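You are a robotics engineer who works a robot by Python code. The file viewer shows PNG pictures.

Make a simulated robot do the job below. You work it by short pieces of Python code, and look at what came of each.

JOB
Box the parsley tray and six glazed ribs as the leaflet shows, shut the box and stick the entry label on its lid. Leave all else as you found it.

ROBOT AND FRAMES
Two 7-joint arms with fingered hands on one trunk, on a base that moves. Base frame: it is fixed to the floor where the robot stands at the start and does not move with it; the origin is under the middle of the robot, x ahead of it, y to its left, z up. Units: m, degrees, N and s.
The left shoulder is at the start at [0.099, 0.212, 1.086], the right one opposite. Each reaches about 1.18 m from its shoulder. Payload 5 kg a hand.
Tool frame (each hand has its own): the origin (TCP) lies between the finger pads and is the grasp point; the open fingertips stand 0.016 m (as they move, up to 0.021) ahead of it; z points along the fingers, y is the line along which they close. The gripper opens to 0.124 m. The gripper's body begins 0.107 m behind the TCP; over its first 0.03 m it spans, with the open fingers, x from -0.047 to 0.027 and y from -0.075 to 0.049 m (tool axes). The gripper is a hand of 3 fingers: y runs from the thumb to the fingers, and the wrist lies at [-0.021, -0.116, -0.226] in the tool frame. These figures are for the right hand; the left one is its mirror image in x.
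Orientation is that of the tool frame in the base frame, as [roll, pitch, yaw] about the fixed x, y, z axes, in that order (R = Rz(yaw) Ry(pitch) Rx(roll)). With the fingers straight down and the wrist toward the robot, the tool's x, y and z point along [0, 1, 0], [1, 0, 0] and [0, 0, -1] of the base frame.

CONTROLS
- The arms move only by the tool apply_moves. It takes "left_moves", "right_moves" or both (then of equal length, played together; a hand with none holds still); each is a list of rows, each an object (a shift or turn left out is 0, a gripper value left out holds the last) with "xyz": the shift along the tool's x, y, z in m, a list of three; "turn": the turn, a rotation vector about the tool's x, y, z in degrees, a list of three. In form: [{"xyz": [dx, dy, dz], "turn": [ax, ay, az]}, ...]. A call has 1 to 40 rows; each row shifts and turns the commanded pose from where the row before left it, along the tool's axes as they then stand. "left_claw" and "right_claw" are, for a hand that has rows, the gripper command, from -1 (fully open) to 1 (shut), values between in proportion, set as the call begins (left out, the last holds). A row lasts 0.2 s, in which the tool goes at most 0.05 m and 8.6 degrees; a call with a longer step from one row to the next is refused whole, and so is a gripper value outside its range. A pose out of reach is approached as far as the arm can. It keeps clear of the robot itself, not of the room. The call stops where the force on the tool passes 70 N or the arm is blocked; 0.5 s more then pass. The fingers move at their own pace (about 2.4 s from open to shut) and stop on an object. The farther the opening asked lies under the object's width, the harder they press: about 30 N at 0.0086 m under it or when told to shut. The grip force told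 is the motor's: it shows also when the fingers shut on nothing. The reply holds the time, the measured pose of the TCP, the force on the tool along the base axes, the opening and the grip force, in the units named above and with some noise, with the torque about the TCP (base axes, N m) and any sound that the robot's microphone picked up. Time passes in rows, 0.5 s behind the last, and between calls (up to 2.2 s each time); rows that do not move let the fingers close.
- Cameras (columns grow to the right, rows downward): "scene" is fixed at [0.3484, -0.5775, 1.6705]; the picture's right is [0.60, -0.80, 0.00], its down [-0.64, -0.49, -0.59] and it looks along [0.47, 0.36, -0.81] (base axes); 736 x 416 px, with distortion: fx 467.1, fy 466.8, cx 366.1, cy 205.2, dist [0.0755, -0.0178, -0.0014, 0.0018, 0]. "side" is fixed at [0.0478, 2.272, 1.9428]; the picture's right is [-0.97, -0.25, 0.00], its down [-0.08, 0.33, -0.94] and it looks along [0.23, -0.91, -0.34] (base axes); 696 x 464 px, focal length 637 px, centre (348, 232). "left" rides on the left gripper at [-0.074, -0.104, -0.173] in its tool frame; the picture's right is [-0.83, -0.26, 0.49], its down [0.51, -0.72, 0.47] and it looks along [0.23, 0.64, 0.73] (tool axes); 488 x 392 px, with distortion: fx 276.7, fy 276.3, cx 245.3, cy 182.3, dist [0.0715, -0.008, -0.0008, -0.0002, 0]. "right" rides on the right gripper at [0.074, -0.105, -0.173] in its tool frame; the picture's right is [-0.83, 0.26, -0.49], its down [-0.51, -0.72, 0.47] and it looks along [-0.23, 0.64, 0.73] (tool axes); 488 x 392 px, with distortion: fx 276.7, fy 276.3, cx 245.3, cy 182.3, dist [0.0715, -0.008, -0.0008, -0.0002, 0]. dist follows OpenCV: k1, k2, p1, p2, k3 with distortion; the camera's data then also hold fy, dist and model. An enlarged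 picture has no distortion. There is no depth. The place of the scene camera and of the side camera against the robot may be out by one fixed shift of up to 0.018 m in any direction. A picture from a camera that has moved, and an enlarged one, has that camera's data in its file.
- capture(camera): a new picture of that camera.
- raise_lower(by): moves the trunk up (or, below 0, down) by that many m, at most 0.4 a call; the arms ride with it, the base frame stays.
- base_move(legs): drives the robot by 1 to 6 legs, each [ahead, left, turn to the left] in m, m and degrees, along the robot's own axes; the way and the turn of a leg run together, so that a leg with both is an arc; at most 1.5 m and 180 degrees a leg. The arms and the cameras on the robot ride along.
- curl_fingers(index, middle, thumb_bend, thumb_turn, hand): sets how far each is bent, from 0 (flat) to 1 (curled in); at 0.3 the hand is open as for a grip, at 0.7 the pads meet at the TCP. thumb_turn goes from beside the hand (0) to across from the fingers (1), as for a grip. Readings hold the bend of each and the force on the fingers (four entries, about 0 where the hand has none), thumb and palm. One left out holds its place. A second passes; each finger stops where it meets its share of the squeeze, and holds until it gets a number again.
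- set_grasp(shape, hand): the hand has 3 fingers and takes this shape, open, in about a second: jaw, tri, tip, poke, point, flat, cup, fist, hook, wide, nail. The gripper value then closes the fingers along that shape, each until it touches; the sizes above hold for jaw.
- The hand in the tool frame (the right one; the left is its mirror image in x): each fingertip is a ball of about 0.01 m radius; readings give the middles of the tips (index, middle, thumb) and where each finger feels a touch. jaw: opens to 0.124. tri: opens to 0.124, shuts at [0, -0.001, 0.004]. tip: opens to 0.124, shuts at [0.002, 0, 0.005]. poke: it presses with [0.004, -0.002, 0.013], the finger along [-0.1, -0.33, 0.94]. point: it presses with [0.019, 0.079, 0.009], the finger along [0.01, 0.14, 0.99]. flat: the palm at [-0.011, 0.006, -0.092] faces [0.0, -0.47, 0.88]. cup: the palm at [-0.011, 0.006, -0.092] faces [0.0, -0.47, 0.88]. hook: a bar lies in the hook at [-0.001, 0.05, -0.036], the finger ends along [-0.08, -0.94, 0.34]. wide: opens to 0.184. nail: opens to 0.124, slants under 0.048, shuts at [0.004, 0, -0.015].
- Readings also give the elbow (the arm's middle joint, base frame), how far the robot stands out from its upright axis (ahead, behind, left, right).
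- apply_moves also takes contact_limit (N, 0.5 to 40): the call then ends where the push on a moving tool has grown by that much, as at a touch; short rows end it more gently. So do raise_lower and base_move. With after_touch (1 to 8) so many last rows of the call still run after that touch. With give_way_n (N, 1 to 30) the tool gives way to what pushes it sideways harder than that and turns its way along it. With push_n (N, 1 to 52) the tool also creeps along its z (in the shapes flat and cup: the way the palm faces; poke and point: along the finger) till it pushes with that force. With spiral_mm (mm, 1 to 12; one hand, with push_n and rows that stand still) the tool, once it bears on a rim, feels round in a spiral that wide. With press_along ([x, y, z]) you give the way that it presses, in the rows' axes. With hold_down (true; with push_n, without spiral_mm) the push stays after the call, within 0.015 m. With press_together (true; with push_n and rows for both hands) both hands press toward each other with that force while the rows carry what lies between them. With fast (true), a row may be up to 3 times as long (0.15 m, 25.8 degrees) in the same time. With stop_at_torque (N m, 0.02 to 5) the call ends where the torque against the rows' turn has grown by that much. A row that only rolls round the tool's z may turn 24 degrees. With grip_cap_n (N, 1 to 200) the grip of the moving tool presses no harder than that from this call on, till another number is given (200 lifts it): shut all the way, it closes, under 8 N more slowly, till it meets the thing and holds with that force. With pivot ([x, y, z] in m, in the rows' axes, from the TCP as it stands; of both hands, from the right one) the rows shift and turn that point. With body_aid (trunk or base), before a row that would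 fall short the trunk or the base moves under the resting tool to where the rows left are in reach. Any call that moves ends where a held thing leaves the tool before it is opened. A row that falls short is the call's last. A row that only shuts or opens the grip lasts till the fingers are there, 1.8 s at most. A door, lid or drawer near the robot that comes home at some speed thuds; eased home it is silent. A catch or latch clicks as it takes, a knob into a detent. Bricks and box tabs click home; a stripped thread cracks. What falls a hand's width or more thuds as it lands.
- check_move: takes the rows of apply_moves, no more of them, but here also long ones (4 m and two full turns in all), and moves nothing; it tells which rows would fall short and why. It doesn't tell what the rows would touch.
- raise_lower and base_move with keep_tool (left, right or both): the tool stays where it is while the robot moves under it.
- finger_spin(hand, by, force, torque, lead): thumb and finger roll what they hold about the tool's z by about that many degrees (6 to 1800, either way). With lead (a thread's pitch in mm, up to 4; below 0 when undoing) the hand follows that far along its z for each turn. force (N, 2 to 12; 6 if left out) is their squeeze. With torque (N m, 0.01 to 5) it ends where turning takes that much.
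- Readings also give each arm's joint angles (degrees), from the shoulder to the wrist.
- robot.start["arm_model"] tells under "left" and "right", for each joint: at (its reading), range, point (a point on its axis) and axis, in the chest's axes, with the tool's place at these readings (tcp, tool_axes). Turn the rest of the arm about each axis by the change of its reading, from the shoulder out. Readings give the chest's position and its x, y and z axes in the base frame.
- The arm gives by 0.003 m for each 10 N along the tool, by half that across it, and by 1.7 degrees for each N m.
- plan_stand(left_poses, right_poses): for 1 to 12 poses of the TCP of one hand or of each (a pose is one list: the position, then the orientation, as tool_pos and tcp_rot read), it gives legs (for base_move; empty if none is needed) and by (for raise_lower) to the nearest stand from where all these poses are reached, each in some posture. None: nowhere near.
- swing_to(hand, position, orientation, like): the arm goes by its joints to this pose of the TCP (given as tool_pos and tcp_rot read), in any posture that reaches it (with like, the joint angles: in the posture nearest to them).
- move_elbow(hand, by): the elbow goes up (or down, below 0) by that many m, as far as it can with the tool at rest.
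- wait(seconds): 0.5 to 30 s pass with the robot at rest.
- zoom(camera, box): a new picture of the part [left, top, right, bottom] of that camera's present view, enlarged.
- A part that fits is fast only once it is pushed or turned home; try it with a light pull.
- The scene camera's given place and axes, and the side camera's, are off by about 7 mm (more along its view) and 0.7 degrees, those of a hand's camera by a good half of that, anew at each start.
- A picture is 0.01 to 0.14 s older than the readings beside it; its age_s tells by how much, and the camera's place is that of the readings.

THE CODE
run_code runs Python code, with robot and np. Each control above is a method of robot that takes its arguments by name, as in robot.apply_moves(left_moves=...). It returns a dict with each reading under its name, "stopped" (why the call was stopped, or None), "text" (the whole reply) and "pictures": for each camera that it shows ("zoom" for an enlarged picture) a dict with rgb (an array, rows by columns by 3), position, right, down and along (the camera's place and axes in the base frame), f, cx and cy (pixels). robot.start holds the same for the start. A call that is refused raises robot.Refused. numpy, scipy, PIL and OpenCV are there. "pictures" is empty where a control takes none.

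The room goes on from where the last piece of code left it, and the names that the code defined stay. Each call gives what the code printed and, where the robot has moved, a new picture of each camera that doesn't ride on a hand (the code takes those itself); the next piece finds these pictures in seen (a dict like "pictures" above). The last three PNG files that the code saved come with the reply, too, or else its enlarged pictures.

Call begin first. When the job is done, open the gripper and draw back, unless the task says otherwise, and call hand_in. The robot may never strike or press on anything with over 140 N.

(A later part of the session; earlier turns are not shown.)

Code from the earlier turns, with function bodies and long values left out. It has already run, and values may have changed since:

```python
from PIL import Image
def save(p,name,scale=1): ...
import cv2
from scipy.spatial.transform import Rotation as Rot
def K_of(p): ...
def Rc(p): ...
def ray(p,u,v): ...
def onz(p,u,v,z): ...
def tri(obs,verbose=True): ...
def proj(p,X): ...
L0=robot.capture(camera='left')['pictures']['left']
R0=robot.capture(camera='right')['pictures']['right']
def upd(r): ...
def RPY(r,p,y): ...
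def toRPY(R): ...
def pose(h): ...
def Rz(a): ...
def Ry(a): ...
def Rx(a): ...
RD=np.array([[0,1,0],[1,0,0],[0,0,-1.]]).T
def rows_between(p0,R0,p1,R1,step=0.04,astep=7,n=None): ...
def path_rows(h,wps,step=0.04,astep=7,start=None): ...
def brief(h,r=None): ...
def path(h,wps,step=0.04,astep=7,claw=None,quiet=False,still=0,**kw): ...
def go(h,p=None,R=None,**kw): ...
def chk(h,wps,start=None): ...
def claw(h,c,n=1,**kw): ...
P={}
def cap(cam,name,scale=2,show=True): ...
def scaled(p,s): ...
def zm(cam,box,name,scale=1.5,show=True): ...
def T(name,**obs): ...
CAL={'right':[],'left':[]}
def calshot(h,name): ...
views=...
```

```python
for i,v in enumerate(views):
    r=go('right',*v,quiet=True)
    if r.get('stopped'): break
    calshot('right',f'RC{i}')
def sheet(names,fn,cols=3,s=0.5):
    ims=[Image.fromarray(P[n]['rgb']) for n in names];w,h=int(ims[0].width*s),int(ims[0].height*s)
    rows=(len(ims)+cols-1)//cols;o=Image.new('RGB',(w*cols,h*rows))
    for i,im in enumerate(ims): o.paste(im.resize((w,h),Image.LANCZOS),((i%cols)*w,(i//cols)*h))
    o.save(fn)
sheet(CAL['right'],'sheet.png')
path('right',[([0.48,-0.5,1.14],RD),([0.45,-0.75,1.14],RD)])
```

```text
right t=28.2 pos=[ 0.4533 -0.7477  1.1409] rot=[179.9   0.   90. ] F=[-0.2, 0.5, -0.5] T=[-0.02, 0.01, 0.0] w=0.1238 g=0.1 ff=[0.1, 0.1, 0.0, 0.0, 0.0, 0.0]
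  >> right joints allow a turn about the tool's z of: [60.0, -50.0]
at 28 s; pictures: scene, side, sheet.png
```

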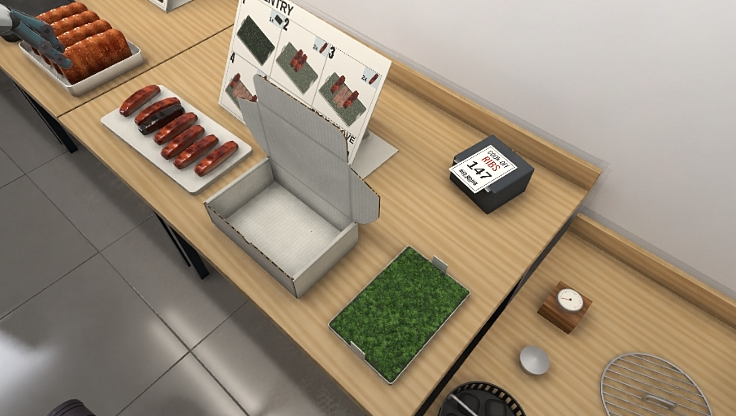

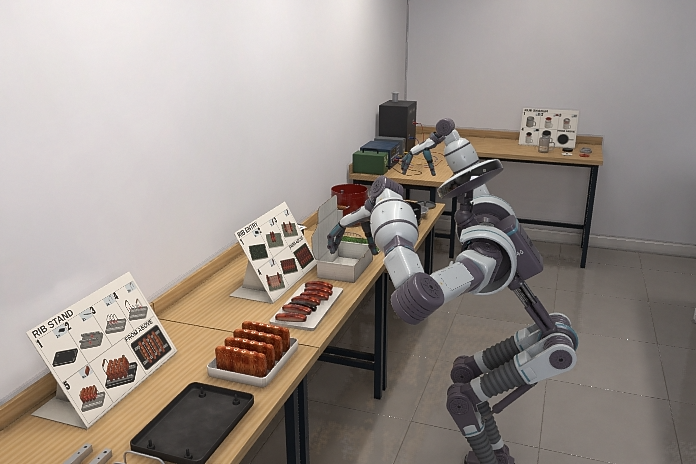

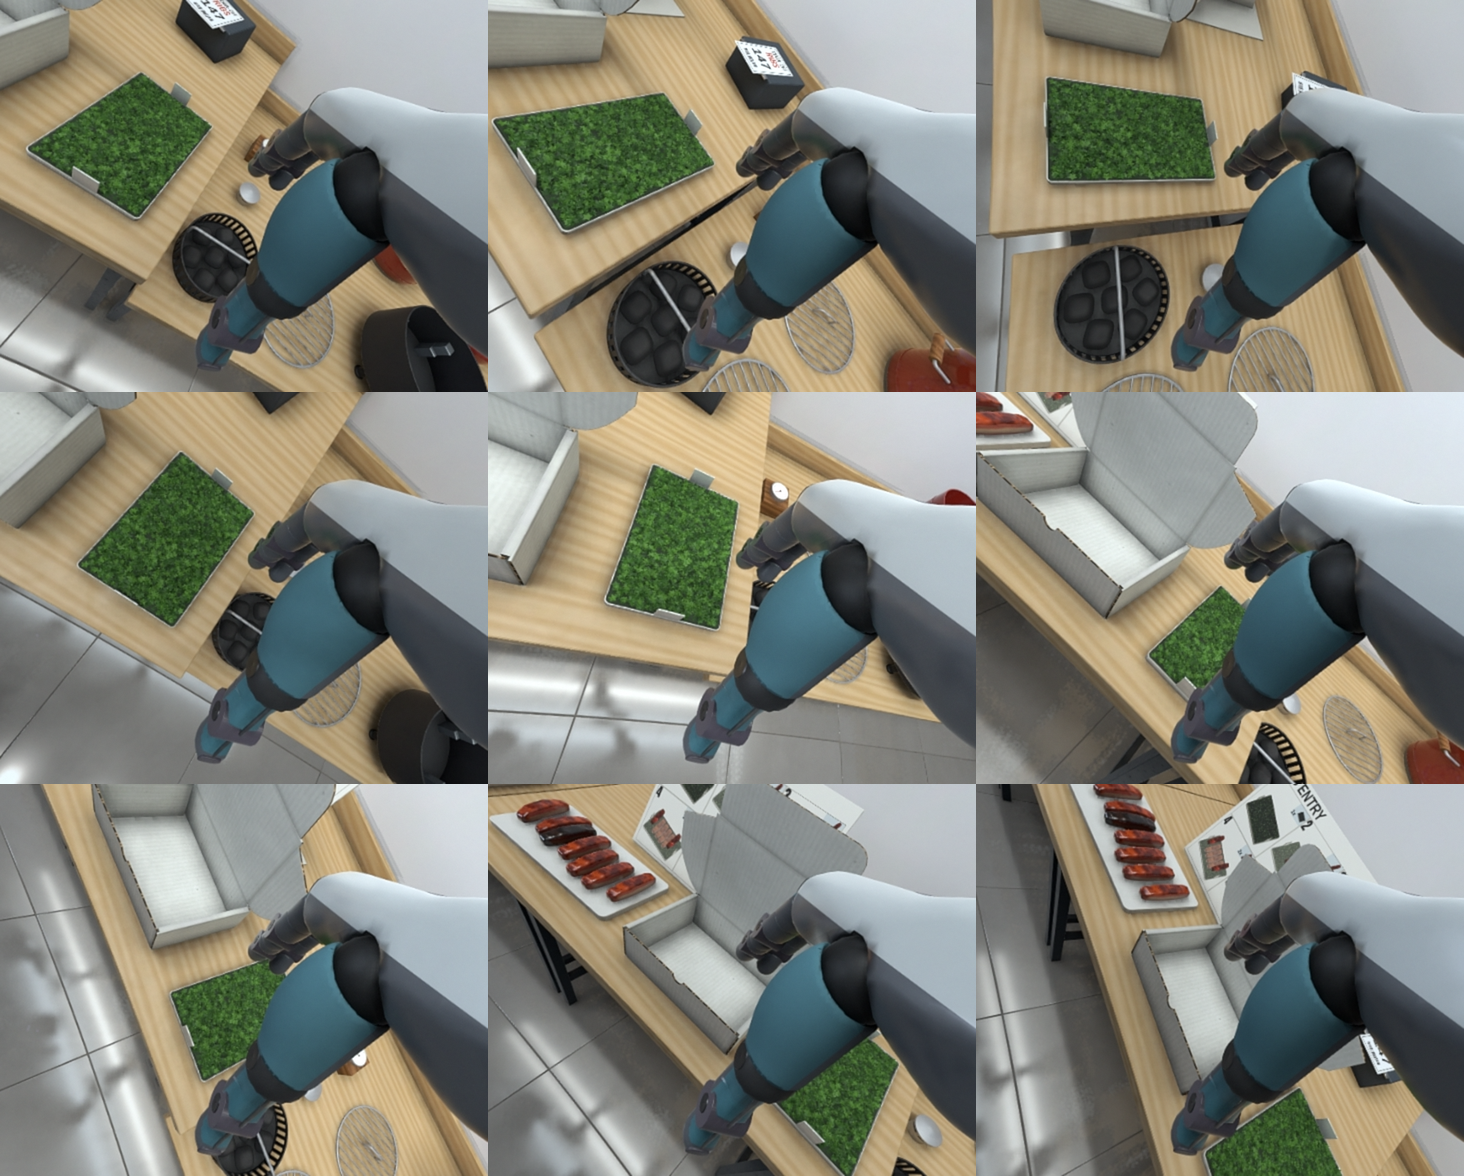

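```python
viewsL=[([0.55,0.33,1.05],RD),
 ([0.60,0.36,1.06],Rz(-30)@Ry(10)@RD),
 ([0.60,0.27,1.08],Ry(25)@RD),
 ([0.52,0.15,1.10],Rz(20)@Ry(-10)@RD),
 ([0.56,0.08,1.08],Rz(-25)@RD),
 ([0.56,-0.02,1.10],Ry(15)@RD),
 ([0.50,-0.08,1.10],Rz(-20)@Rx(-12)@RD),
 ([0.53,-0.22,1.10],Rz(-15)@Ry(10)@RD),
 ([0.53,-0.28,1.08],Rz(-30)@Ry(5)@RD)]
r=chk('left',viewsL)
if 'every row' in r['text']:
    for i,v in enumerate(viewsL):
        r=go('left',*v,quiet=True)
        if r.get('stopped'): break
        calshot('left',f'LC{i}')
    sheet(CAL['left'],'sheet.png')
    path('left',[([0.52,-0.1,1.12],RD),([0.50,0.35,1.12],RD)])
```

```text
every row is in reach
left fingertips at the last pose, as now bent (base frame): [[0.587, -0.32, 1.07], [0.6, -0.299, 1.069], [0.468, -0.241, 1.084]]
left t=49.7 pos=[0.5018 0.3519 1.1177] rot=[-179.8    0.4   89.5] F=[0.2, 0.1, 0.1] T=[0.02, -0.02, 0.0] w=0.1238 g=0.0 ff=[0.1, 0.1, 0.0, 0.1, 0.0, 0.1]
  >> left joints allow a turn about the tool's z of: [140.0, -40.0]
at 50 s; pictures: scene, side, sheet.png
```

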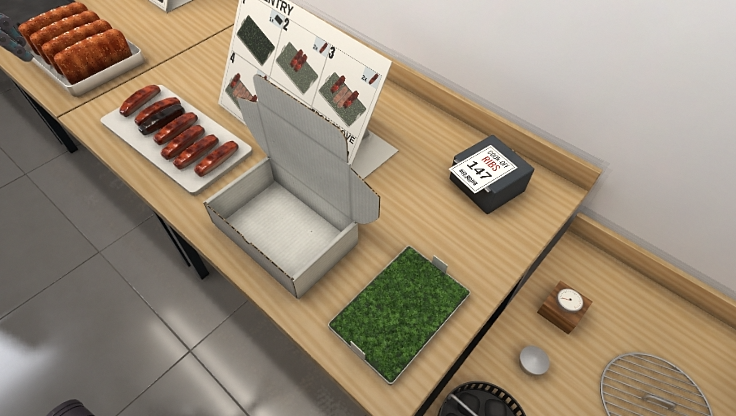

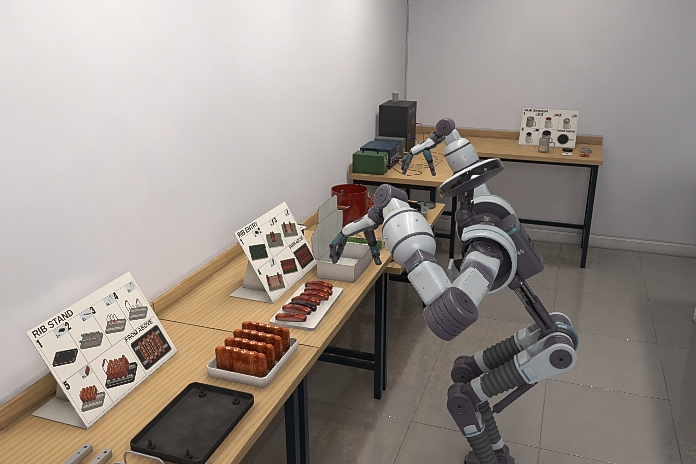

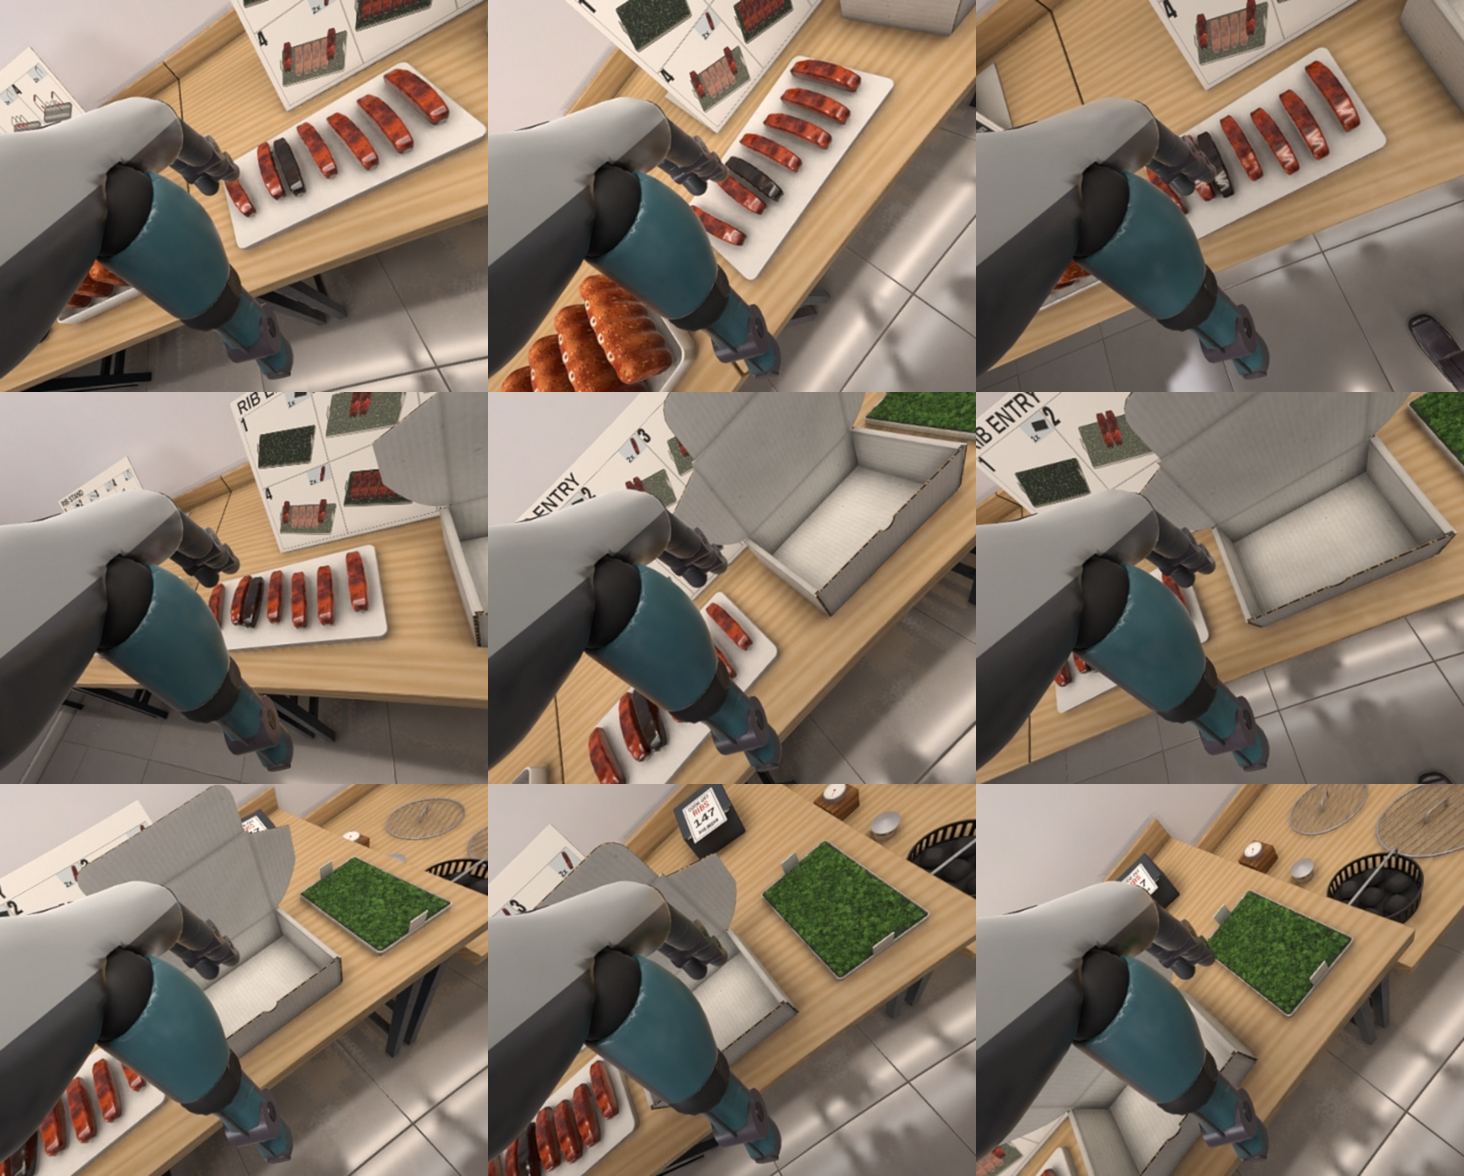

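```python
zm('scene',[290,235,520,390],'Stray',1,False);zm('scene',[90,70,290,200],'Srib',1,False);zm('scene',[205,0,405,130],'Sleaf',1,False);zm('scene',[420,115,560,225],'Slab',1,False);zm('scene',[180,130,400,305],'Sbox',1,False)
zm('side',[225,190,335,310],'Dleaf',1,False);zm('side',[255,265,355,335],'Drib',1,False)
names=['R0','R1']+CAL['right']+['L0','L1']+CAL['left']+['S1','Stray','Srib','Sleaf','Slab','Sbox','Dleaf','Drib']
handpolyR=np.array([[976,215],[700,165],[625,180],[600,225],[540,255],[485,330],[500,365],[535,395],[500,500],[470,575],[415,620],[380,715],[400,755],[455,750],[540,700],[560,650],[620,630],[780,505],[976,690]])
handpolyL=np.array([[0,255],[270,185],[330,195],[380,245],[440,270],[490,345],[470,372],[435,400],[475,520],[500,580],[560,615],[595,720],[585,765],[525,765],[440,715],[410,670],[350,650],[200,535],[0,765]])
def maskof(n):
    m=np.full(P[n]['rgb'].shape[:2],255,np.uint8)
    if n[0]=='R': cv2.fillPoly(m,[handpolyR],0)
    if n[0]=='L': cv2.fillPoly(m,[handpolyL],0)
    return cv2.erode(m,np.ones((11,11),np.uint8))
def rectify(p,O,ex,ey,w,h,res,mask=None):
    nx,ny=int(w/res),int(h/res)
    gx,gy=np.meshgrid(np.arange(nx)*res,np.arange(ny)*res)
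    X=np.array(O)+gx[...,None]*np.array(ex)+gy[...,None]*np.array(ey)
    Y=(X-np.array(p['position']))@Rc(p);K,d=K_of(p)
    z=np.maximum(Y[...,2],1e-3);x=Y[...,0]/z;y=Y[...,1]/z;r2=np.minimum(x*x+y*y,2.5)
    k=1+d[0]*r2+d[1]*r2*r2
    u=K[0,0]*(x*k+2*d[2]*x*y+d[3]*(r2+2*x*x))+K[0,2];v=K[1,1]*(y*k+d[2]*(r2+2*y*y)+2*d[3]*x*y)+K[1,2]
    u=u.astype(np.float32);v=v.astype(np.float32)
    im=cv2.remap(np.asarray(p['rgb']).astype(np.uint8),u,v,cv2.INTER_CUBIC)
    m=cv2.remap(mask if mask is not None else np.full(p['rgb'].shape[:2],255,np.uint8),u,v,cv2.INTER_NEAREST)
    return im,m,u,v
sift=cv2.SIFT_create(contrastThreshold=0.015)
FE={}
for n in names:
    p=P[n];m=maskof(n);pts=[];des=[]
    g=cv2.cvtColor(p['rgb'].astype(np.uint8),cv2.COLOR_RGB2GRAY)
    k,d=sift.detectAndCompute(g,m);pts+=[x.pt for x in k];des.append(d)
    im,mm,u,v=rectify(p,[1.15,0.5,0.88],[0,-1,0],[-1,0,0],1.3,0.7,0.0008,m)
    k,d=sift.detectAndCompute(cv2.cvtColor(im,cv2.COLOR_RGB2GRAY),cv2.erode(mm,np.ones((15,15),np.uint8)))
    if k:
        a=np.array([x.pt for x in k],np.float32)
        uu=cv2.remap(u,a[:,:1].copy(),a[:,1:].copy(),cv2.INTER_LINEAR)[:,0];vv=cv2.remap(v,a[:,:1].copy(),a[:,1:].copy(),cv2.INTER_LINEAR)[:,0]
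        pts+=list(zip(uu,vv));des.append(d)
    pts=np.array(pts);K,dd=K_of(p)
    x=cv2.undistortPoints(pts[:,None].astype(float),K,dd)[:,0];x=np.c_[x,np.ones(len(x))];x/=np.linalg.norm(x,axis=1)[:,None]
    FE[n]=(x,np.vstack(des))
M=[];bf=cv2.BFMatcher()
for i,a in enumerate(names):
    for b in names[i+1:]:
        if a[0]==b[0] and a[0] in 'SD': continue
        ms=[m for m,m2 in bf.knnMatch(FE[a][1],FE[b][1],k=2) if m.distance<0.75*m2.distance]
        if len(ms)<5: continue
        xa=FE[a][0][[m.queryIdx for m in ms]];xb=FE[b][0][[m.trainIdx for m in ms]]
        wa=xa@Rc(P[a]).T;wb=xb@Rc(P[b]).T;t=np.array(P[b]['position'])-np.array(P[a]['position'])
        nn=np.cross(wa,wb);s=np.linalg.norm(nn,axis=1);gap=nn@t/s
        da=np.einsum('ij,ij->i',np.cross(t,wb),nn)/s**2
        X=np.array(P[a]['position'])+wa*da[:,None]
        ok=(abs(gap)<0.025)&(da>0.15)&(X[:,2]>0.65)&(X[:,2]<1.2)&(s>0.08)
        if ok.sum()>=6: M.append((a,b,xa[ok][:150],xb[ok][:150]))
print(len(M),[(a,b,len(x)) for a,b,x,y in M])
```

```text
256 [('R0', 'R1', 150), ('R0', 'RC0', 150), ('R0', 'RC1', 150), ('R0', 'RC2', 93), ('R0', 'RC3', 128), ('R0', 'RC4', 150), ('R0', 'RC5', 48), ('R0', 'RC6', 93), ('R0', 'RC7', 78), ('R0', 'RC8', 66), ('R0', 'L0', 21), ('R0', 'LC6', 43), ('R0', 'LC7', 150), ('R0', 'LC8', 113), ('R0', 'S1', 106), ('R0', 'Stray', 78), ('R0', 'Slab', 45), ('R0', 'Sbox', 23), ('R1', 'RC0', 150), ('R1', 'RC1', 150), ('R1', 'RC2', 56), ('R1', 'RC3', 94), ('R1', 'RC4', 150), ('R1', 'RC5', 88), ('R1', 'RC6', 71), ('R1', 'RC7', 65), ('R1', 'RC8', 58), ('R1', 'L0', 24), ('R1', 'L1', 10), ('R1', 'LC4', 7), ('R1', 'LC6', 47), ('R1', 'LC7', 150), ('R1', 'LC8', 115), ('R1', 'S1', 72), ('R1', 'Stray', 42), ('R1', 'Slab', 34), ('R1', 'Sbox', 15), ('RC0', 'RC1', 150), ('RC0', 'RC2', 45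), ('RC0', 'RC3', 86), ('RC0', 'RC4', 89), ('RC0', 'RC5', 44), ('RC0', 'RC6', 46), ('RC0', 'RC7', 46), ('RC0', 'RC8', 49), ('RC0', 'L0', 14), ('RC0', 'LC6', 40), ('RC0', 'LC7', 116), ('RC0', 'LC8', 102), ('RC0', 'S1', 63), ('RC0', 'Stray', 46), ('RC0', 'Slab', 17), ('RC0', 'Sbox', 14), ('RC1', 'RC2', 150), ('RC1', 'RC3', 58), ('RC1', 'RC4', 34), ('RC1', 'RC5', 28), ('RC1', 'RC6', 43), ('RC1', 'RC7', 13), ('RC1', 'RC8', 21), ('RC1', 'LC6', 6), ('RC1', 'LC7', 59), ('RC1', 'LC8', 29), ('RC1', 'S1', 89), ('RC1', 'Stray', 71), ('RC1', 'Slab', 32), ('RC1', 'Sbox', 32), ('RC1', 'Dleaf', 6), ('RC2', 'RC3', 66), ('RC2', 'RC4', 26), ('RC2', 'RC5', 14), ('RC2', 'RC6', 39), ('RC2', 'RC7', 6), ('RC2', 'RC8', 7), ('RC2', 'LC6', 8), ('RC2', 'LC7', 26), ('RC2', 'LC8', 15), ('RC2', 'S1', 67), ('RC2', 'Stray', 66), ('RC2', 'Sbox', 21), ('RC2', 'Dleaf', 6), ('RC3', 'RC4', 150), ('RC3', 'RC5', 30), ('RC3', 'RC6', 78), ('RC3', 'RC7', 32), ('RC3', 'RC8', 30), ('RC3', 'LC6', 16), ('RC3', 'LC7', 62), ('RC3', 'LC8', 42), ('RC3', 'S1', 85), ('RC3', 'Stray', 112), ('RC3', 'Sbox', 51), ('RC3', 'Dleaf', 6), ('RC4', 'RC5', 83), ('RC4', 'RC6', 70), ('RC4', 'RC7', 115), ('RC4', 'RC8', 101), ('RC4', 'LC4', 10), ('RC4', 'LC6', 73), ('RC4', 'LC7', 116), ('RC4', 'LC8', 78), ('RC4', 'S1', 39), ('RC4', 'Stray', 49), ('RC4', 'Sbox', 19), ('RC5', 'RC6', 62), ('RC5', 'RC7', 80), ('RC5', 'RC8', 56), ('RC5', 'L1', 20), ('RC5', 'LC1', 10), ('RC5', 'LC3', 8), ('RC5', 'LC4', 22), ('RC5', 'LC5', 9), ('RC5', 'LC6', 64), ('RC5', 'LC7', 84), ('RC5', 'LC8', 92), ('RC5', 'S1', 22), ('RC5', 'Stray', 16), ('RC5', 'Srib', 6), ('RC5', 'Sbox', 10), ('RC5', 'Dleaf', 12), ('RC6', 'RC7', 73), ('RC6', 'RC8', 20), ('RC6', 'L0', 7), ('RC6', 'LC4', 20), ('RC6', 'LC5', 13), ('RC6', 'LC6', 37), ('RC6', 'LC7', 96), ('RC6', 'LC8', 115),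 ('RC6', 'S1', 48), ('RC6', 'Stray', 43), ('RC6', 'Sbox', 27), ('RC6', 'Dleaf', 8), ('RC7', 'RC8', 61), ('RC7', 'L0', 39), ('RC7', 'L1', 35), ('RC7', 'LC0', 27), ('RC7', 'LC1', 21), ('RC7', 'LC2', 18), ('RC7', 'LC3', 59), ('RC7', 'LC4', 33), ('RC7', 'LC5', 16), ('RC7', 'LC6', 73), ('RC7', 'LC7', 132), ('RC7', 'LC8', 20), ('RC7', 'S1', 54), ('RC7', 'Stray', 6), ('RC7', 'Srib', 37), ('RC7', 'Sleaf', 14), ('RC7', 'Sbox', 34), ('RC7', 'Dleaf', 12), ('RC7', 'Drib', 13), ('RC8', 'L0', 29), ('RC8', 'L1', 48), ('RC8', 'LC0', 35), ('RC8', 'LC1', 31), ('RC8', 'LC2', 24), ('RC8', 'LC3', 86), ('RC8', 'LC4', 61), ('RC8', 'LC5', 87), ('RC8', 'LC6', 86), ('RC8', 'LC7', 93), ('RC8', 'LC8', 79), ('RC8', 'S1', 57), ('RC8', 'Srib', 26), ('RC8', 'Sleaf', 30), ('RC8', 'Sbox', 27), ('RC8', 'Dleaf', 35), ('RC8', 'Drib', 16), ('L0', 'LC3', 9), ('L0', 'LC4', 33), ('L0', 'LC5', 28), ('L0', 'LC6', 22), ('L0', 'LC7', 36), ('L0', 'S1', 14), ('L0', 'Sleaf', 13), ('L0', 'Slab', 13), ('L0', 'Sbox', 22), ('L1', 'LC0', 150), ('L1', 'LC1', 150), ('L1', 'LC2', 112), ('L1', 'LC3', 150), ('L1', 'LC4', 27), ('L1', 'LC5', 20), ('L1', 'LC8', 6), ('L1', 'Srib', 20), ('L1', 'Sleaf', 8), ('L1', 'Dleaf', 54), ('L1', 'Drib', 56), ('LC0', 'LC1', 150), ('LC0', 'LC2', 136), ('LC0', 'LC3', 150), ('LC0', 'LC4', 23), ('LC0', 'S1', 13), ('LC0', 'Srib', 13), ('LC0', 'Dleaf', 37), ('LC0', 'Drib', 69), ('LC1', 'LC2', 97), ('LC1', 'LC3', 141), ('LC1', 'LC4', 14), ('LC1', 'LC5', 7), ('LC1', 'S1', 13), ('LC1', 'Srib', 11), ('LC1', 'Sleaf', 11), ('LC1', 'Dleaf', 58), ('LC1', 'Drib', 58), ('LC2', 'LC3', 94), ('LC2', 'LC8', 7), ('LC2', 'S1', 8), ('LC2', 'Srib', 22), ('LC2', 'Sleaf', 9), ('LC2', 'Dleaf', 16), ('LC2', 'Drib', 40), ('LC3', 'LC5', 23), ('LC3', 'LC6', 13), ('LC3', 'LC8', 6), ('LC3', 'S1', 12), ('LC3', 'Srib', 10), ('LC3',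 'Sleaf', 13), ('LC3', 'Sbox', 7), ('LC3', 'Dleaf', 24), ('LC3', 'Drib', 15), ('LC4', 'LC5', 46), ('LC4', 'LC6', 37), ('LC4', 'LC7', 11), ('LC4', 'LC8', 12), ('LC4', 'S1', 15), ('LC4', 'Srib', 6), ('LC4', 'Sleaf', 14), ('LC4', 'Sbox', 11), ('LC4', 'Dleaf', 17), ('LC5', 'LC6', 16), ('LC5', 'LC8', 9), ('LC5', 'S1', 32), ('LC5', 'Sleaf', 29), ('LC5', 'Sbox', 20), ('LC5', 'Dleaf', 46), ('LC6', 'LC7', 77), ('LC6', 'LC8', 69), ('LC6', 'S1', 9), ('LC6', 'Srib', 6), ('LC6', 'Sbox', 11), ('LC7', 'LC8', 150), ('LC7', 'S1', 48), ('LC7', 'Stray', 33), ('LC7', 'Srib', 19), ('LC7', 'Slab', 37), ('LC7', 'Sbox', 25), ('LC8', 'S1', 14), ('LC8', 'Stray', 15), ('LC8', 'Sbox', 9), ('S1', 'Dleaf', 59), ('S1', 'Drib', 91), ('Srib', 'Drib', 16), ('Sleaf', 'Dleaf', 15), ('Sbox', 'Dleaf', 16), ('Sbox', 'Drib', 6)]
at 50 s; pictures: 088_zoom.png, 089_zoom.png, 090_zoom.png
```

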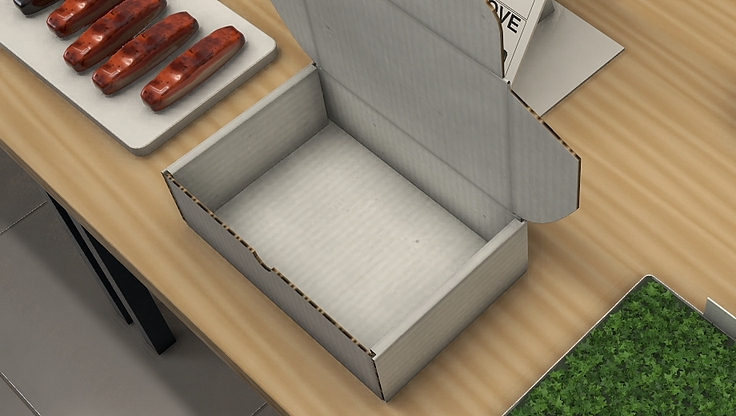

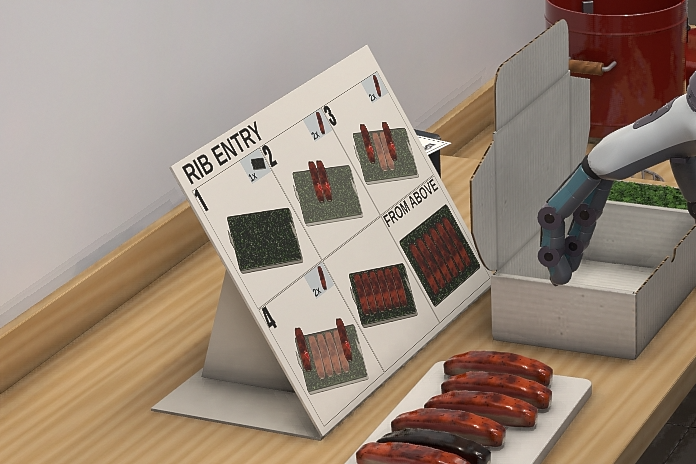

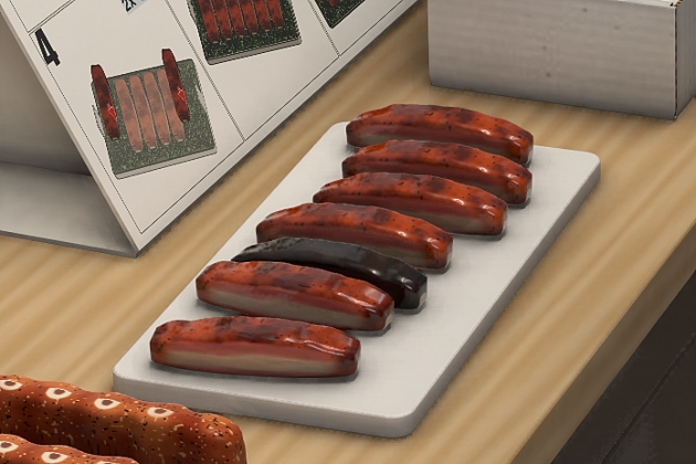

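```python
from scipy.optimize import least_squares
import scipy.sparse as sp
G={'R':0,'L':1,'S':2,'D':3}
hv=[n for n in names if n[0] in 'RL'];hi={n:i for i,n in enumerate(hv)}
def campose(n,x):
    g=x[G[n[0]]*6:G[n[0]]*6+6].copy()
    if n in hi: g=g+x[24+6*hi[n]:30+6*hi[n]]
    R=Rc(P[n]);return np.array(P[n]['position'])+R@g[:3]*1e-3, R@Rot.from_rotvec(np.radians(g[3:])).as_matrix()
def pairres(a,b,xa,xb,C):
    (pa,Ra),(pb,Rb)=C[a],C[b];wa=xa@Ra.T;wb=xb@Rb.T;t=pb-pa
    e=np.einsum('ij,ij->i',np.cross(wa,wb),t[None].repeat(len(wa),0))
    sa=0.0022 if a[0] in 'RL' else 0.0007;sb=0.0022 if b[0] in 'RL' else 0.0007
    return e/np.sqrt((np.linalg.norm(np.cross(t,wb),axis=1)*sa)**2+(np.linalg.norm(np.cross(t,wa),axis=1)*sb)**2)
prior=np.r_[[3.5]*3,[.4]*3,[3.5]*3,[.4]*3,[12]*3,[.7]*3,[12]*3,[.7]*3,np.tile([.5]*3+[.1]*3,len(hv))]
def resf(x,Wt=None):
    C={n:campose(n,x) for n in names}
    r=np.concatenate([pairres(*m,C) for m in M])
    if Wt is None: return r
    return np.r_[r*Wt,x/prior]
x=np.zeros(len(prior))
for it,c in enumerate([6,4,2,1.5,1,1,1,1]):
    r=resf(x);Wt=1/(1+(r/c)**2)*0.7
    r0=resf(x,Wt);J=np.array([(resf(x+1e-3*np.eye(len(x))[i],Wt)-r0)/1e-3 for i in range(len(x))]).T
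    x=x-np.linalg.solve(J.T@J,J.T@r0)
    print(it,np.median(abs(r)),x[:24].round(2))
print(np.sqrt(np.diag(np.linalg.inv(J.T@J)))[:24].round(2))
print(x[24:].reshape(-1,6).round(2))
XC=x.copy()
```

```text
0 1.54047617201459 [  2.62   2.18   0.33  -0.1    0.19   0.04   1.04  -2.93   0.52  -0.14   0.08   0.15  -1.18   2.71  12.96   0.19   0.34   0.18 -20.96   3.4   -8.76   0.12
   0.54  -0.29]
1 0.47462757645578035 [  2.45   2.62   1.97  -0.13   0.23   0.03   1.07  -3.6    1.67  -0.24   0.19   0.21  -1.57   4.92  18.62   0.31   0.43   0.23 -15.93   2.62  -2.68   0.1
   0.45  -0.37]
2 0.37100558540672646 [ 1.91  2.69  2.69 -0.15  0.25  0.04  0.99 -3.48  2.19 -0.27  0.21  0.24 -1.72  5.24 19.92  0.32  0.45  0.26 -6.3   1.53  3.84  0.07  0.25 -0.32]
3 0.3469718928184075 [ 1.64  2.69  2.99 -0.16  0.26  0.05  0.92 -3.3   2.45 -0.28  0.22  0.26 -1.64  5.05 20.26  0.3   0.45  0.28 -0.68  0.59  6.21  0.04  0.13 -0.27]
4 0.3445398595448512 [ 1.47  2.71  3.16 -0.16  0.25  0.06  0.88 -3.13  2.61 -0.27  0.22  0.27 -1.52  4.81 20.42  0.29  0.44  0.3   1.16  0.48  6.87  0.03  0.09 -0.25]
5 0.3433127847492602 [ 1.41  2.71  3.22 -0.16  0.25  0.07  0.86 -3.07  2.67 -0.27  0.22  0.27 -1.45  4.65 20.47  0.27  0.43  0.31  1.96  0.51  7.02  0.03  0.07 -0.24]
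6 0.34386485960923746 [ 1.39  2.7   3.24 -0.17  0.25  0.07  0.86 -3.04  2.7  -0.27  0.22  0.27 -1.42  4.56 20.49  0.27  0.43  0.31  2.37  0.51  7.03  0.03  0.06 -0.23]
7 0.34305009864627956 [ 1.38  2.7   3.25 -0.17  0.25  0.07  0.86 -3.03  2.71 -0.27  0.22  0.27 -1.39  4.51 20.49  0.26  0.43  0.31  2.59  0.5   7.02  0.03  0.06 -0.23]
[0.74 0.68 0.86 0.08 0.08 0.06 0.74 0.74 0.9  0.08 0.09 0.06 1.22 1.55 1.26 0.1  0.08 0.06 6.92 7.06 5.64 0.16 0.16 0.19]
[[ 0.23 -0.41 -0.07  0.07  0.08  0.08]
 [ 0.16  0.28 -0.21  0.02  0.09  0.05]
 [ 0.12 -0.22 -0.01  0.08  0.02 -0.03]
 [-0.02  0.4   0.37 -0.13 -0.02 -0.04]
 [-0.06 -0.11 -0.03  0.01 -0.04  0.02]
 [-0.19 -0.07  0.32 -0.02 -0.03 -0.  ]
 [-0.34  0.19 -0.64  0.04 -0.1  -0.04]
 [ 0.23 -0.18 -0.05  0.06  0.04 -0.01]
 [-0.21  0.12  0.24 -0.06 -0.03 -0.04]
 [ 0.1  -0.08 -0.01 -0.01  0.03 -0.01]
 [ 0.02  0.14  0.17 -0.07 -0.    0.01]
 [-0.39 -0.07  0.23  0.04 -0.1  -0.02]
 [-0.09  0.13  0.05 -0.06  0.02 -0.05]
 [-0.11 -0.02  0.13 -0.03 -0.01 -0.01]
 [-0.01 -0.05  0.18 -0.02 -0.    0.01]
 [ 0.08 -0.07 -0.1   0.    0.02 -0.05]
 [ 0.05  0.09 -0.18  0.04  0.    0.06]
 [ 0.   -0.03 -0.02 -0.01  0.01  0.07]
 [ 0.02  0.3  -0.36 -0.04 -0.01  0.01]
 [-0.01 -0.2   0.02  0.05  0.01  0.04]
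 [ 0.13 -0.27 -0.01  0.01  0.03 -0.04]
 [ 0.34  0.13  0.11 -0.01  0.05 -0.  ]]
at 50 s; pictures: none, as the robot has not moved
```

```python
CI={'right':0,'left':1,'scene':2,'side':3}
def fix(p,cam):
    g=XC[CI[cam]*6:CI[cam]*6+6];R=Rc(p);q=dict(p)
    q['position']=np.array(p['position'])+R@g[:3]*1e-3;R=R@Rot.from_rotvec(np.radians(g[3:])).as_matrix()
    q['right'],q['down'],q['along']=R.T;return q
if 'FIXED' not in globals():
    C={n:campose(n,XC) for n in names}
    for n in names:
        P[n]=dict(P[n]);P[n]['position']=C[n][0];P[n]['right'],P[n]['down'],P[n]['along']=C[n][1].T
    FIXED=True
def cap(cam,name,scale=2,show=True):
    p=fix(robot.capture(camera=cam)['pictures'][cam],cam);P[name]=scaled(p,scale)
    if show: save(P[name],name+'.png')
    return P[name]
def zm(cam,box,name,scale=1.5,show=True):
    p=fix(robot.zoom(camera=cam,box=[int(round(b)) for b in box])['pictures']['zoom'],cam);P[name]=scaled(p,scale)
    if show: save(P[name],name+'.png')
    return P[name]
T('tray FL',S1=(874,510),R1=(324,229),R0=(272,257))
T('tray FR',S1=(1002,607),R1=(442,315),R0=(398,347))
T('tray NL',S1=(705,678),R1=(154,380),R0=(66,431))
T('tray NR',S1=(836,799),R1=(326,487),R0=(256,542))
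T('box BR top',S1=(766,463),R1=(214,148),R0=(140,178),L0=(857,309))
T('box BR bot',S1=(766,503),R1=(208,205),R0=(141,240))
T('box FR top',S1=(633,583),R1=(36,255))
T('box FR bot',S1=(642,622),R1=(45,319))
T('box BL top',S1=(578,325),L0=(512,462),L1=(870,112),Dleaf=(491,276))
T('box FL top',Sbox=(163,173),Dleaf=(637,294))
T('box FL bot',Sbox=(187,226),Dleaf=(636,358))
T('box spot',S1=(668,481),R1=(65,164),L0=(761,460))
T('box in BL',S1=(590,374),L0=(558,487))
T('flapR tip',S1=(813,406),R1=(313,55),R0=(229,84))
T('lid TR',S1=(751,340),L0=(822,122))
T('plate FR',S1=(545,309),L1=(740,218))
T('plate NR',S1=(426,401),L1=(855,355))
T('plate NL',S1=(236,250),L1=(468,529))
T('label NR',S1=(1014,401),R1=(445,144),R0=(402,167))
T('label NL',S1=(958,348),R1=(391,92),R0=(349,111))
T('label FR',S1=(1100,345),R1=(495,120),R0=(461,139))
T('label FL',S1=(1045,298),R1=(443,74),R0=(413,90))
T('disp NR bot',S1=(1038,443),R1=(445,194),R0=(408,215))
save(P['RC1'],'a.png');save(P['RC0'],'b.png');save(P['Stray'],'c.png')
```

```text
tray FL                [ 0.7853 -0.3572  0.8732] [1.6 0.8 0.8]
tray FR                [ 0.7703 -0.4988  0.8725] [0.7 0.4 0.9]
tray NL                [ 0.568  -0.3332  0.8721] [0.4 0.3 0.5]
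tray NR                [ 0.5535 -0.4751  0.8693] [0.2 0.2 0.3]
box BR top             [ 0.7334 -0.2697  0.9365] [1.2 0.5 0.5 1.5]
box BR bot             [ 0.7299 -0.2739  0.8762] [1.7 1.2 2.6]
box FR top             [ 0.5777 -0.2542  0.9346] [0.5 0.5]
box FR bot             [ 0.5757 -0.2555  0.8665] [0.3 0.3]
box BL top             [ 0.7556 -0.0243  0.9348] [0.9 1.2 1.6 1.9]
box FL top             [ 0.5958 -0.0123  0.9387] [0.3 0.3]
box FL bot             [ 0.5957 -0.0134  0.8654] [0.5 0.5]
box spot               [ 0.7    -0.1791  0.8657] [0.6 0.6 0.1]
box in BL              [ 0.7469 -0.0362  0.8773] [1.2 1.2]
flapR tip              [ 0.7314 -0.3198  1.0596] [0.5 0.8 0.3]
lid TR                 [ 0.7348 -0.2581  1.0897] [0.5 0.5]
plate FR               [0.7849 0.0675 0.8731] [0.2 0.2]
plate NR               [0.6245 0.0771 0.8679] [1.4 1.4]
plate NL               [0.6393 0.4051 0.8771] [0. 0.]
label NR               [ 0.9213 -0.4125  0.9413] [0.3 0.9 1.2]
label NL               [ 0.9491 -0.3383  0.9379] [0.7 0.8 1.2]
label FR               [ 1.0331 -0.4461  0.9378] [1.5 0.6 1. ]
label FL               [ 1.0708 -0.3688  0.9258] [1.3 3.2 3. ]
disp NR bot            [ 0.947  -0.4402  0.8698] [0.1 0.5 0.6]
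at 50 s; pictures: a.png, b.png, c.png
```

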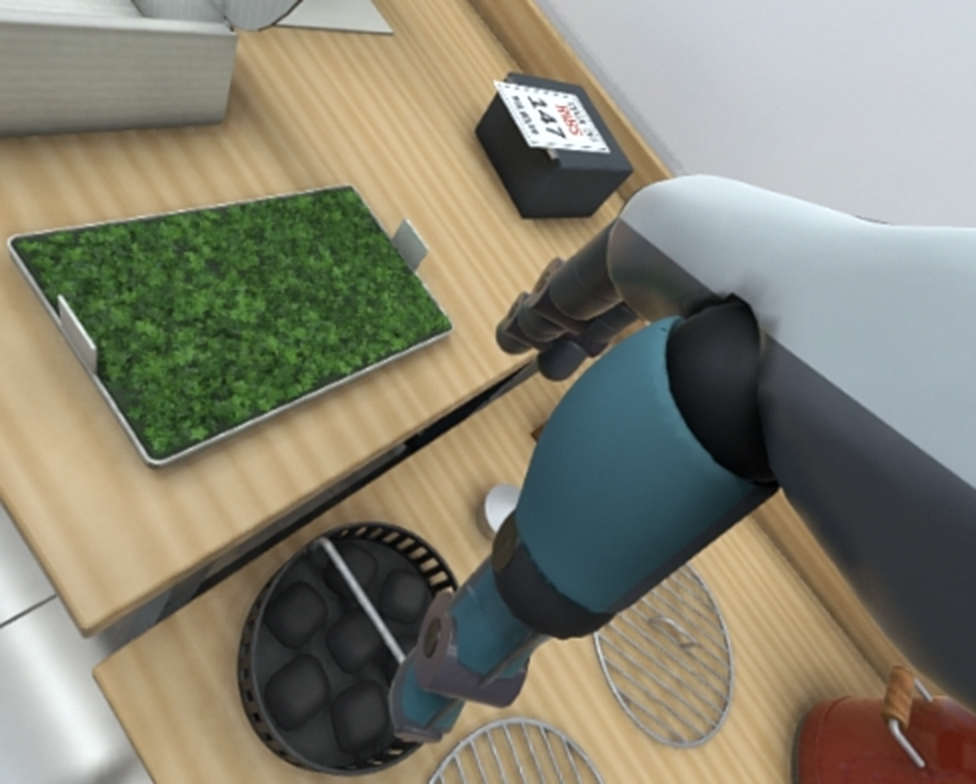

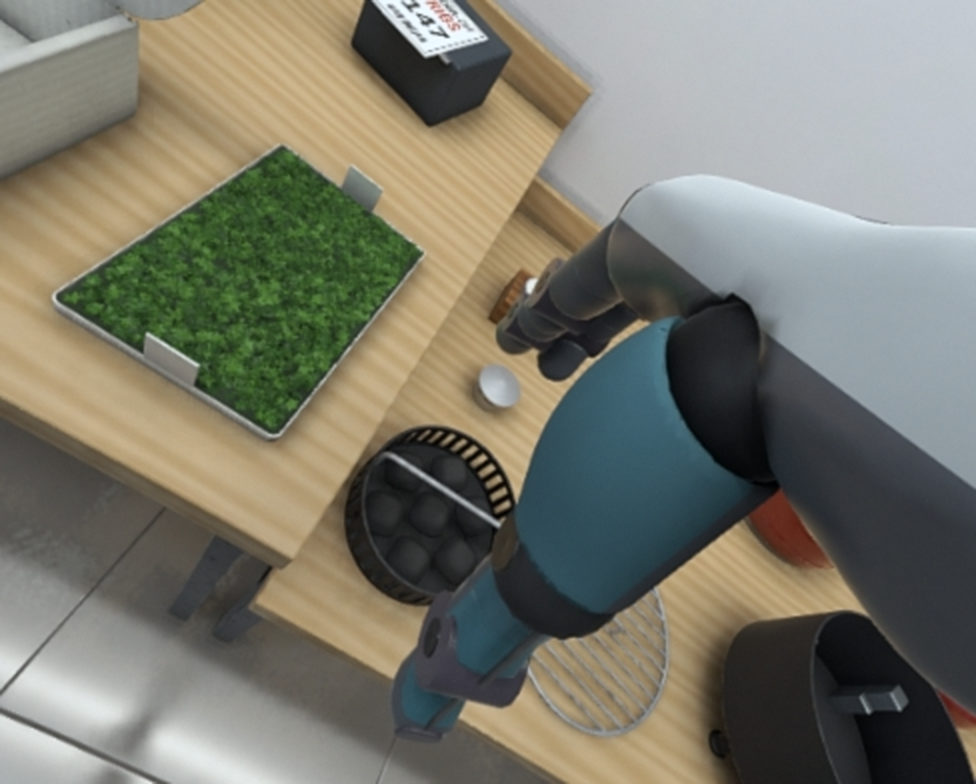

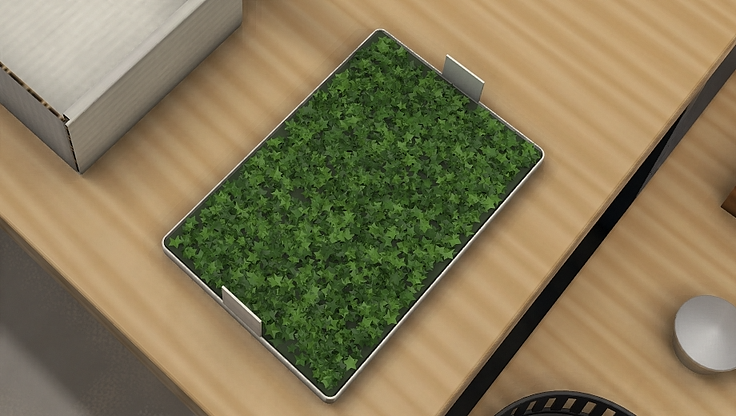

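```python
a=T('tabN topL',RC1=(61,295),RC0=(146,333),Stray=(223,287))
b=T('tabN topR',RC1=(95,344),RC0=(198,364),Stray=(262,321))
c=T('tabF topL',RC1=(406,219),RC0=(351,165),Stray=(446,55))
d=T('tabF topR',RC1=(429,250),RC0=(383,190),Stray=(484,82))
T('tabN botR',RC1=(97,373),RC0=(193,388),Stray=(261,337))
print('tab dist',np.linalg.norm((a+b-c-d)/2),'centre',(a+b+c+d)/4,'dir',np.degrees(np.arctan2(*((c+d-a-b)[[1,0]]))))
def topview(p,z,x0,x1,y0,y1,res=0.0004,grid=0.02,mask=None):
    im,m,u,v=rectify(p,[x1,y1,z],[0,-1,0],[-1,0,0],y1-y0,x1-x0,res,mask);im=im.copy()
    if grid:
        ov=im.copy()
        for xx in np.arange(np.ceil(x0/grid)*grid,x1,grid):
            r=int(round((x1-xx)/res));cv2.line(ov,(0,r),(im.shape[1],r),(0,120,255),1);cv2.putText(im,f'{xx:.2f}',(0,r-2),0,0.4,(0,0,255),1);cv2.putText(ov,f'{xx:.2f}',(0,r-2),0,0.4,(0,0,255),1)
        for yy in np.arange(np.ceil(y0/grid)*grid,y1,grid):
            r=int(round((y1-yy)/res));cv2.line(ov,(r,0),(r,im.shape[0]),(0,120,255),1);cv2.putText(im,f'{yy:.2f}',(r+1,12),0,0.4,(0,0,255),1);cv2.putText(ov,f'{yy:.2f}',(r+1,12),0,0.4,(0,0,255),1)
        im=cv2.addWeighted(im,0.65,ov,0.35,0)
    return im
def sv(im,fn): Image.fromarray(im).save(fn)
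sv(np.vstack([topview(P[n],0.895,0.61,0.81,0.05,0.43) for n in ('L1','LC1')]),'a.png')
sv(np.hstack([topview(P[n],0.936,0.55,0.78,-0.30,0.01) for n in ('LC5','Sbox')]),'b.png')
zm('side',[296,243,318,271],'Dabove',1.5)
```

```text
tabN topL              [ 0.5607 -0.3886  0.9023] [0.7 0.6 0.7]
tabN topR              [ 0.5572 -0.42    0.9053] [0.9 0.9 1.1]
tabF topL              [ 0.7802 -0.4122  0.9007] [0.8 0.3 0.8]
tabF topR              [ 0.7771 -0.4432  0.9009] [0.2 0.2 0.1]
tabN botR              [ 0.5577 -0.4198  0.874 ] [1.3 0.8 0.6]
tab dist 0.22100033765872024 centre [ 0.6688 -0.416   0.9023] dir -6.077203391726065
at 50 s; pictures: a.png, b.png, Dabove.png
```

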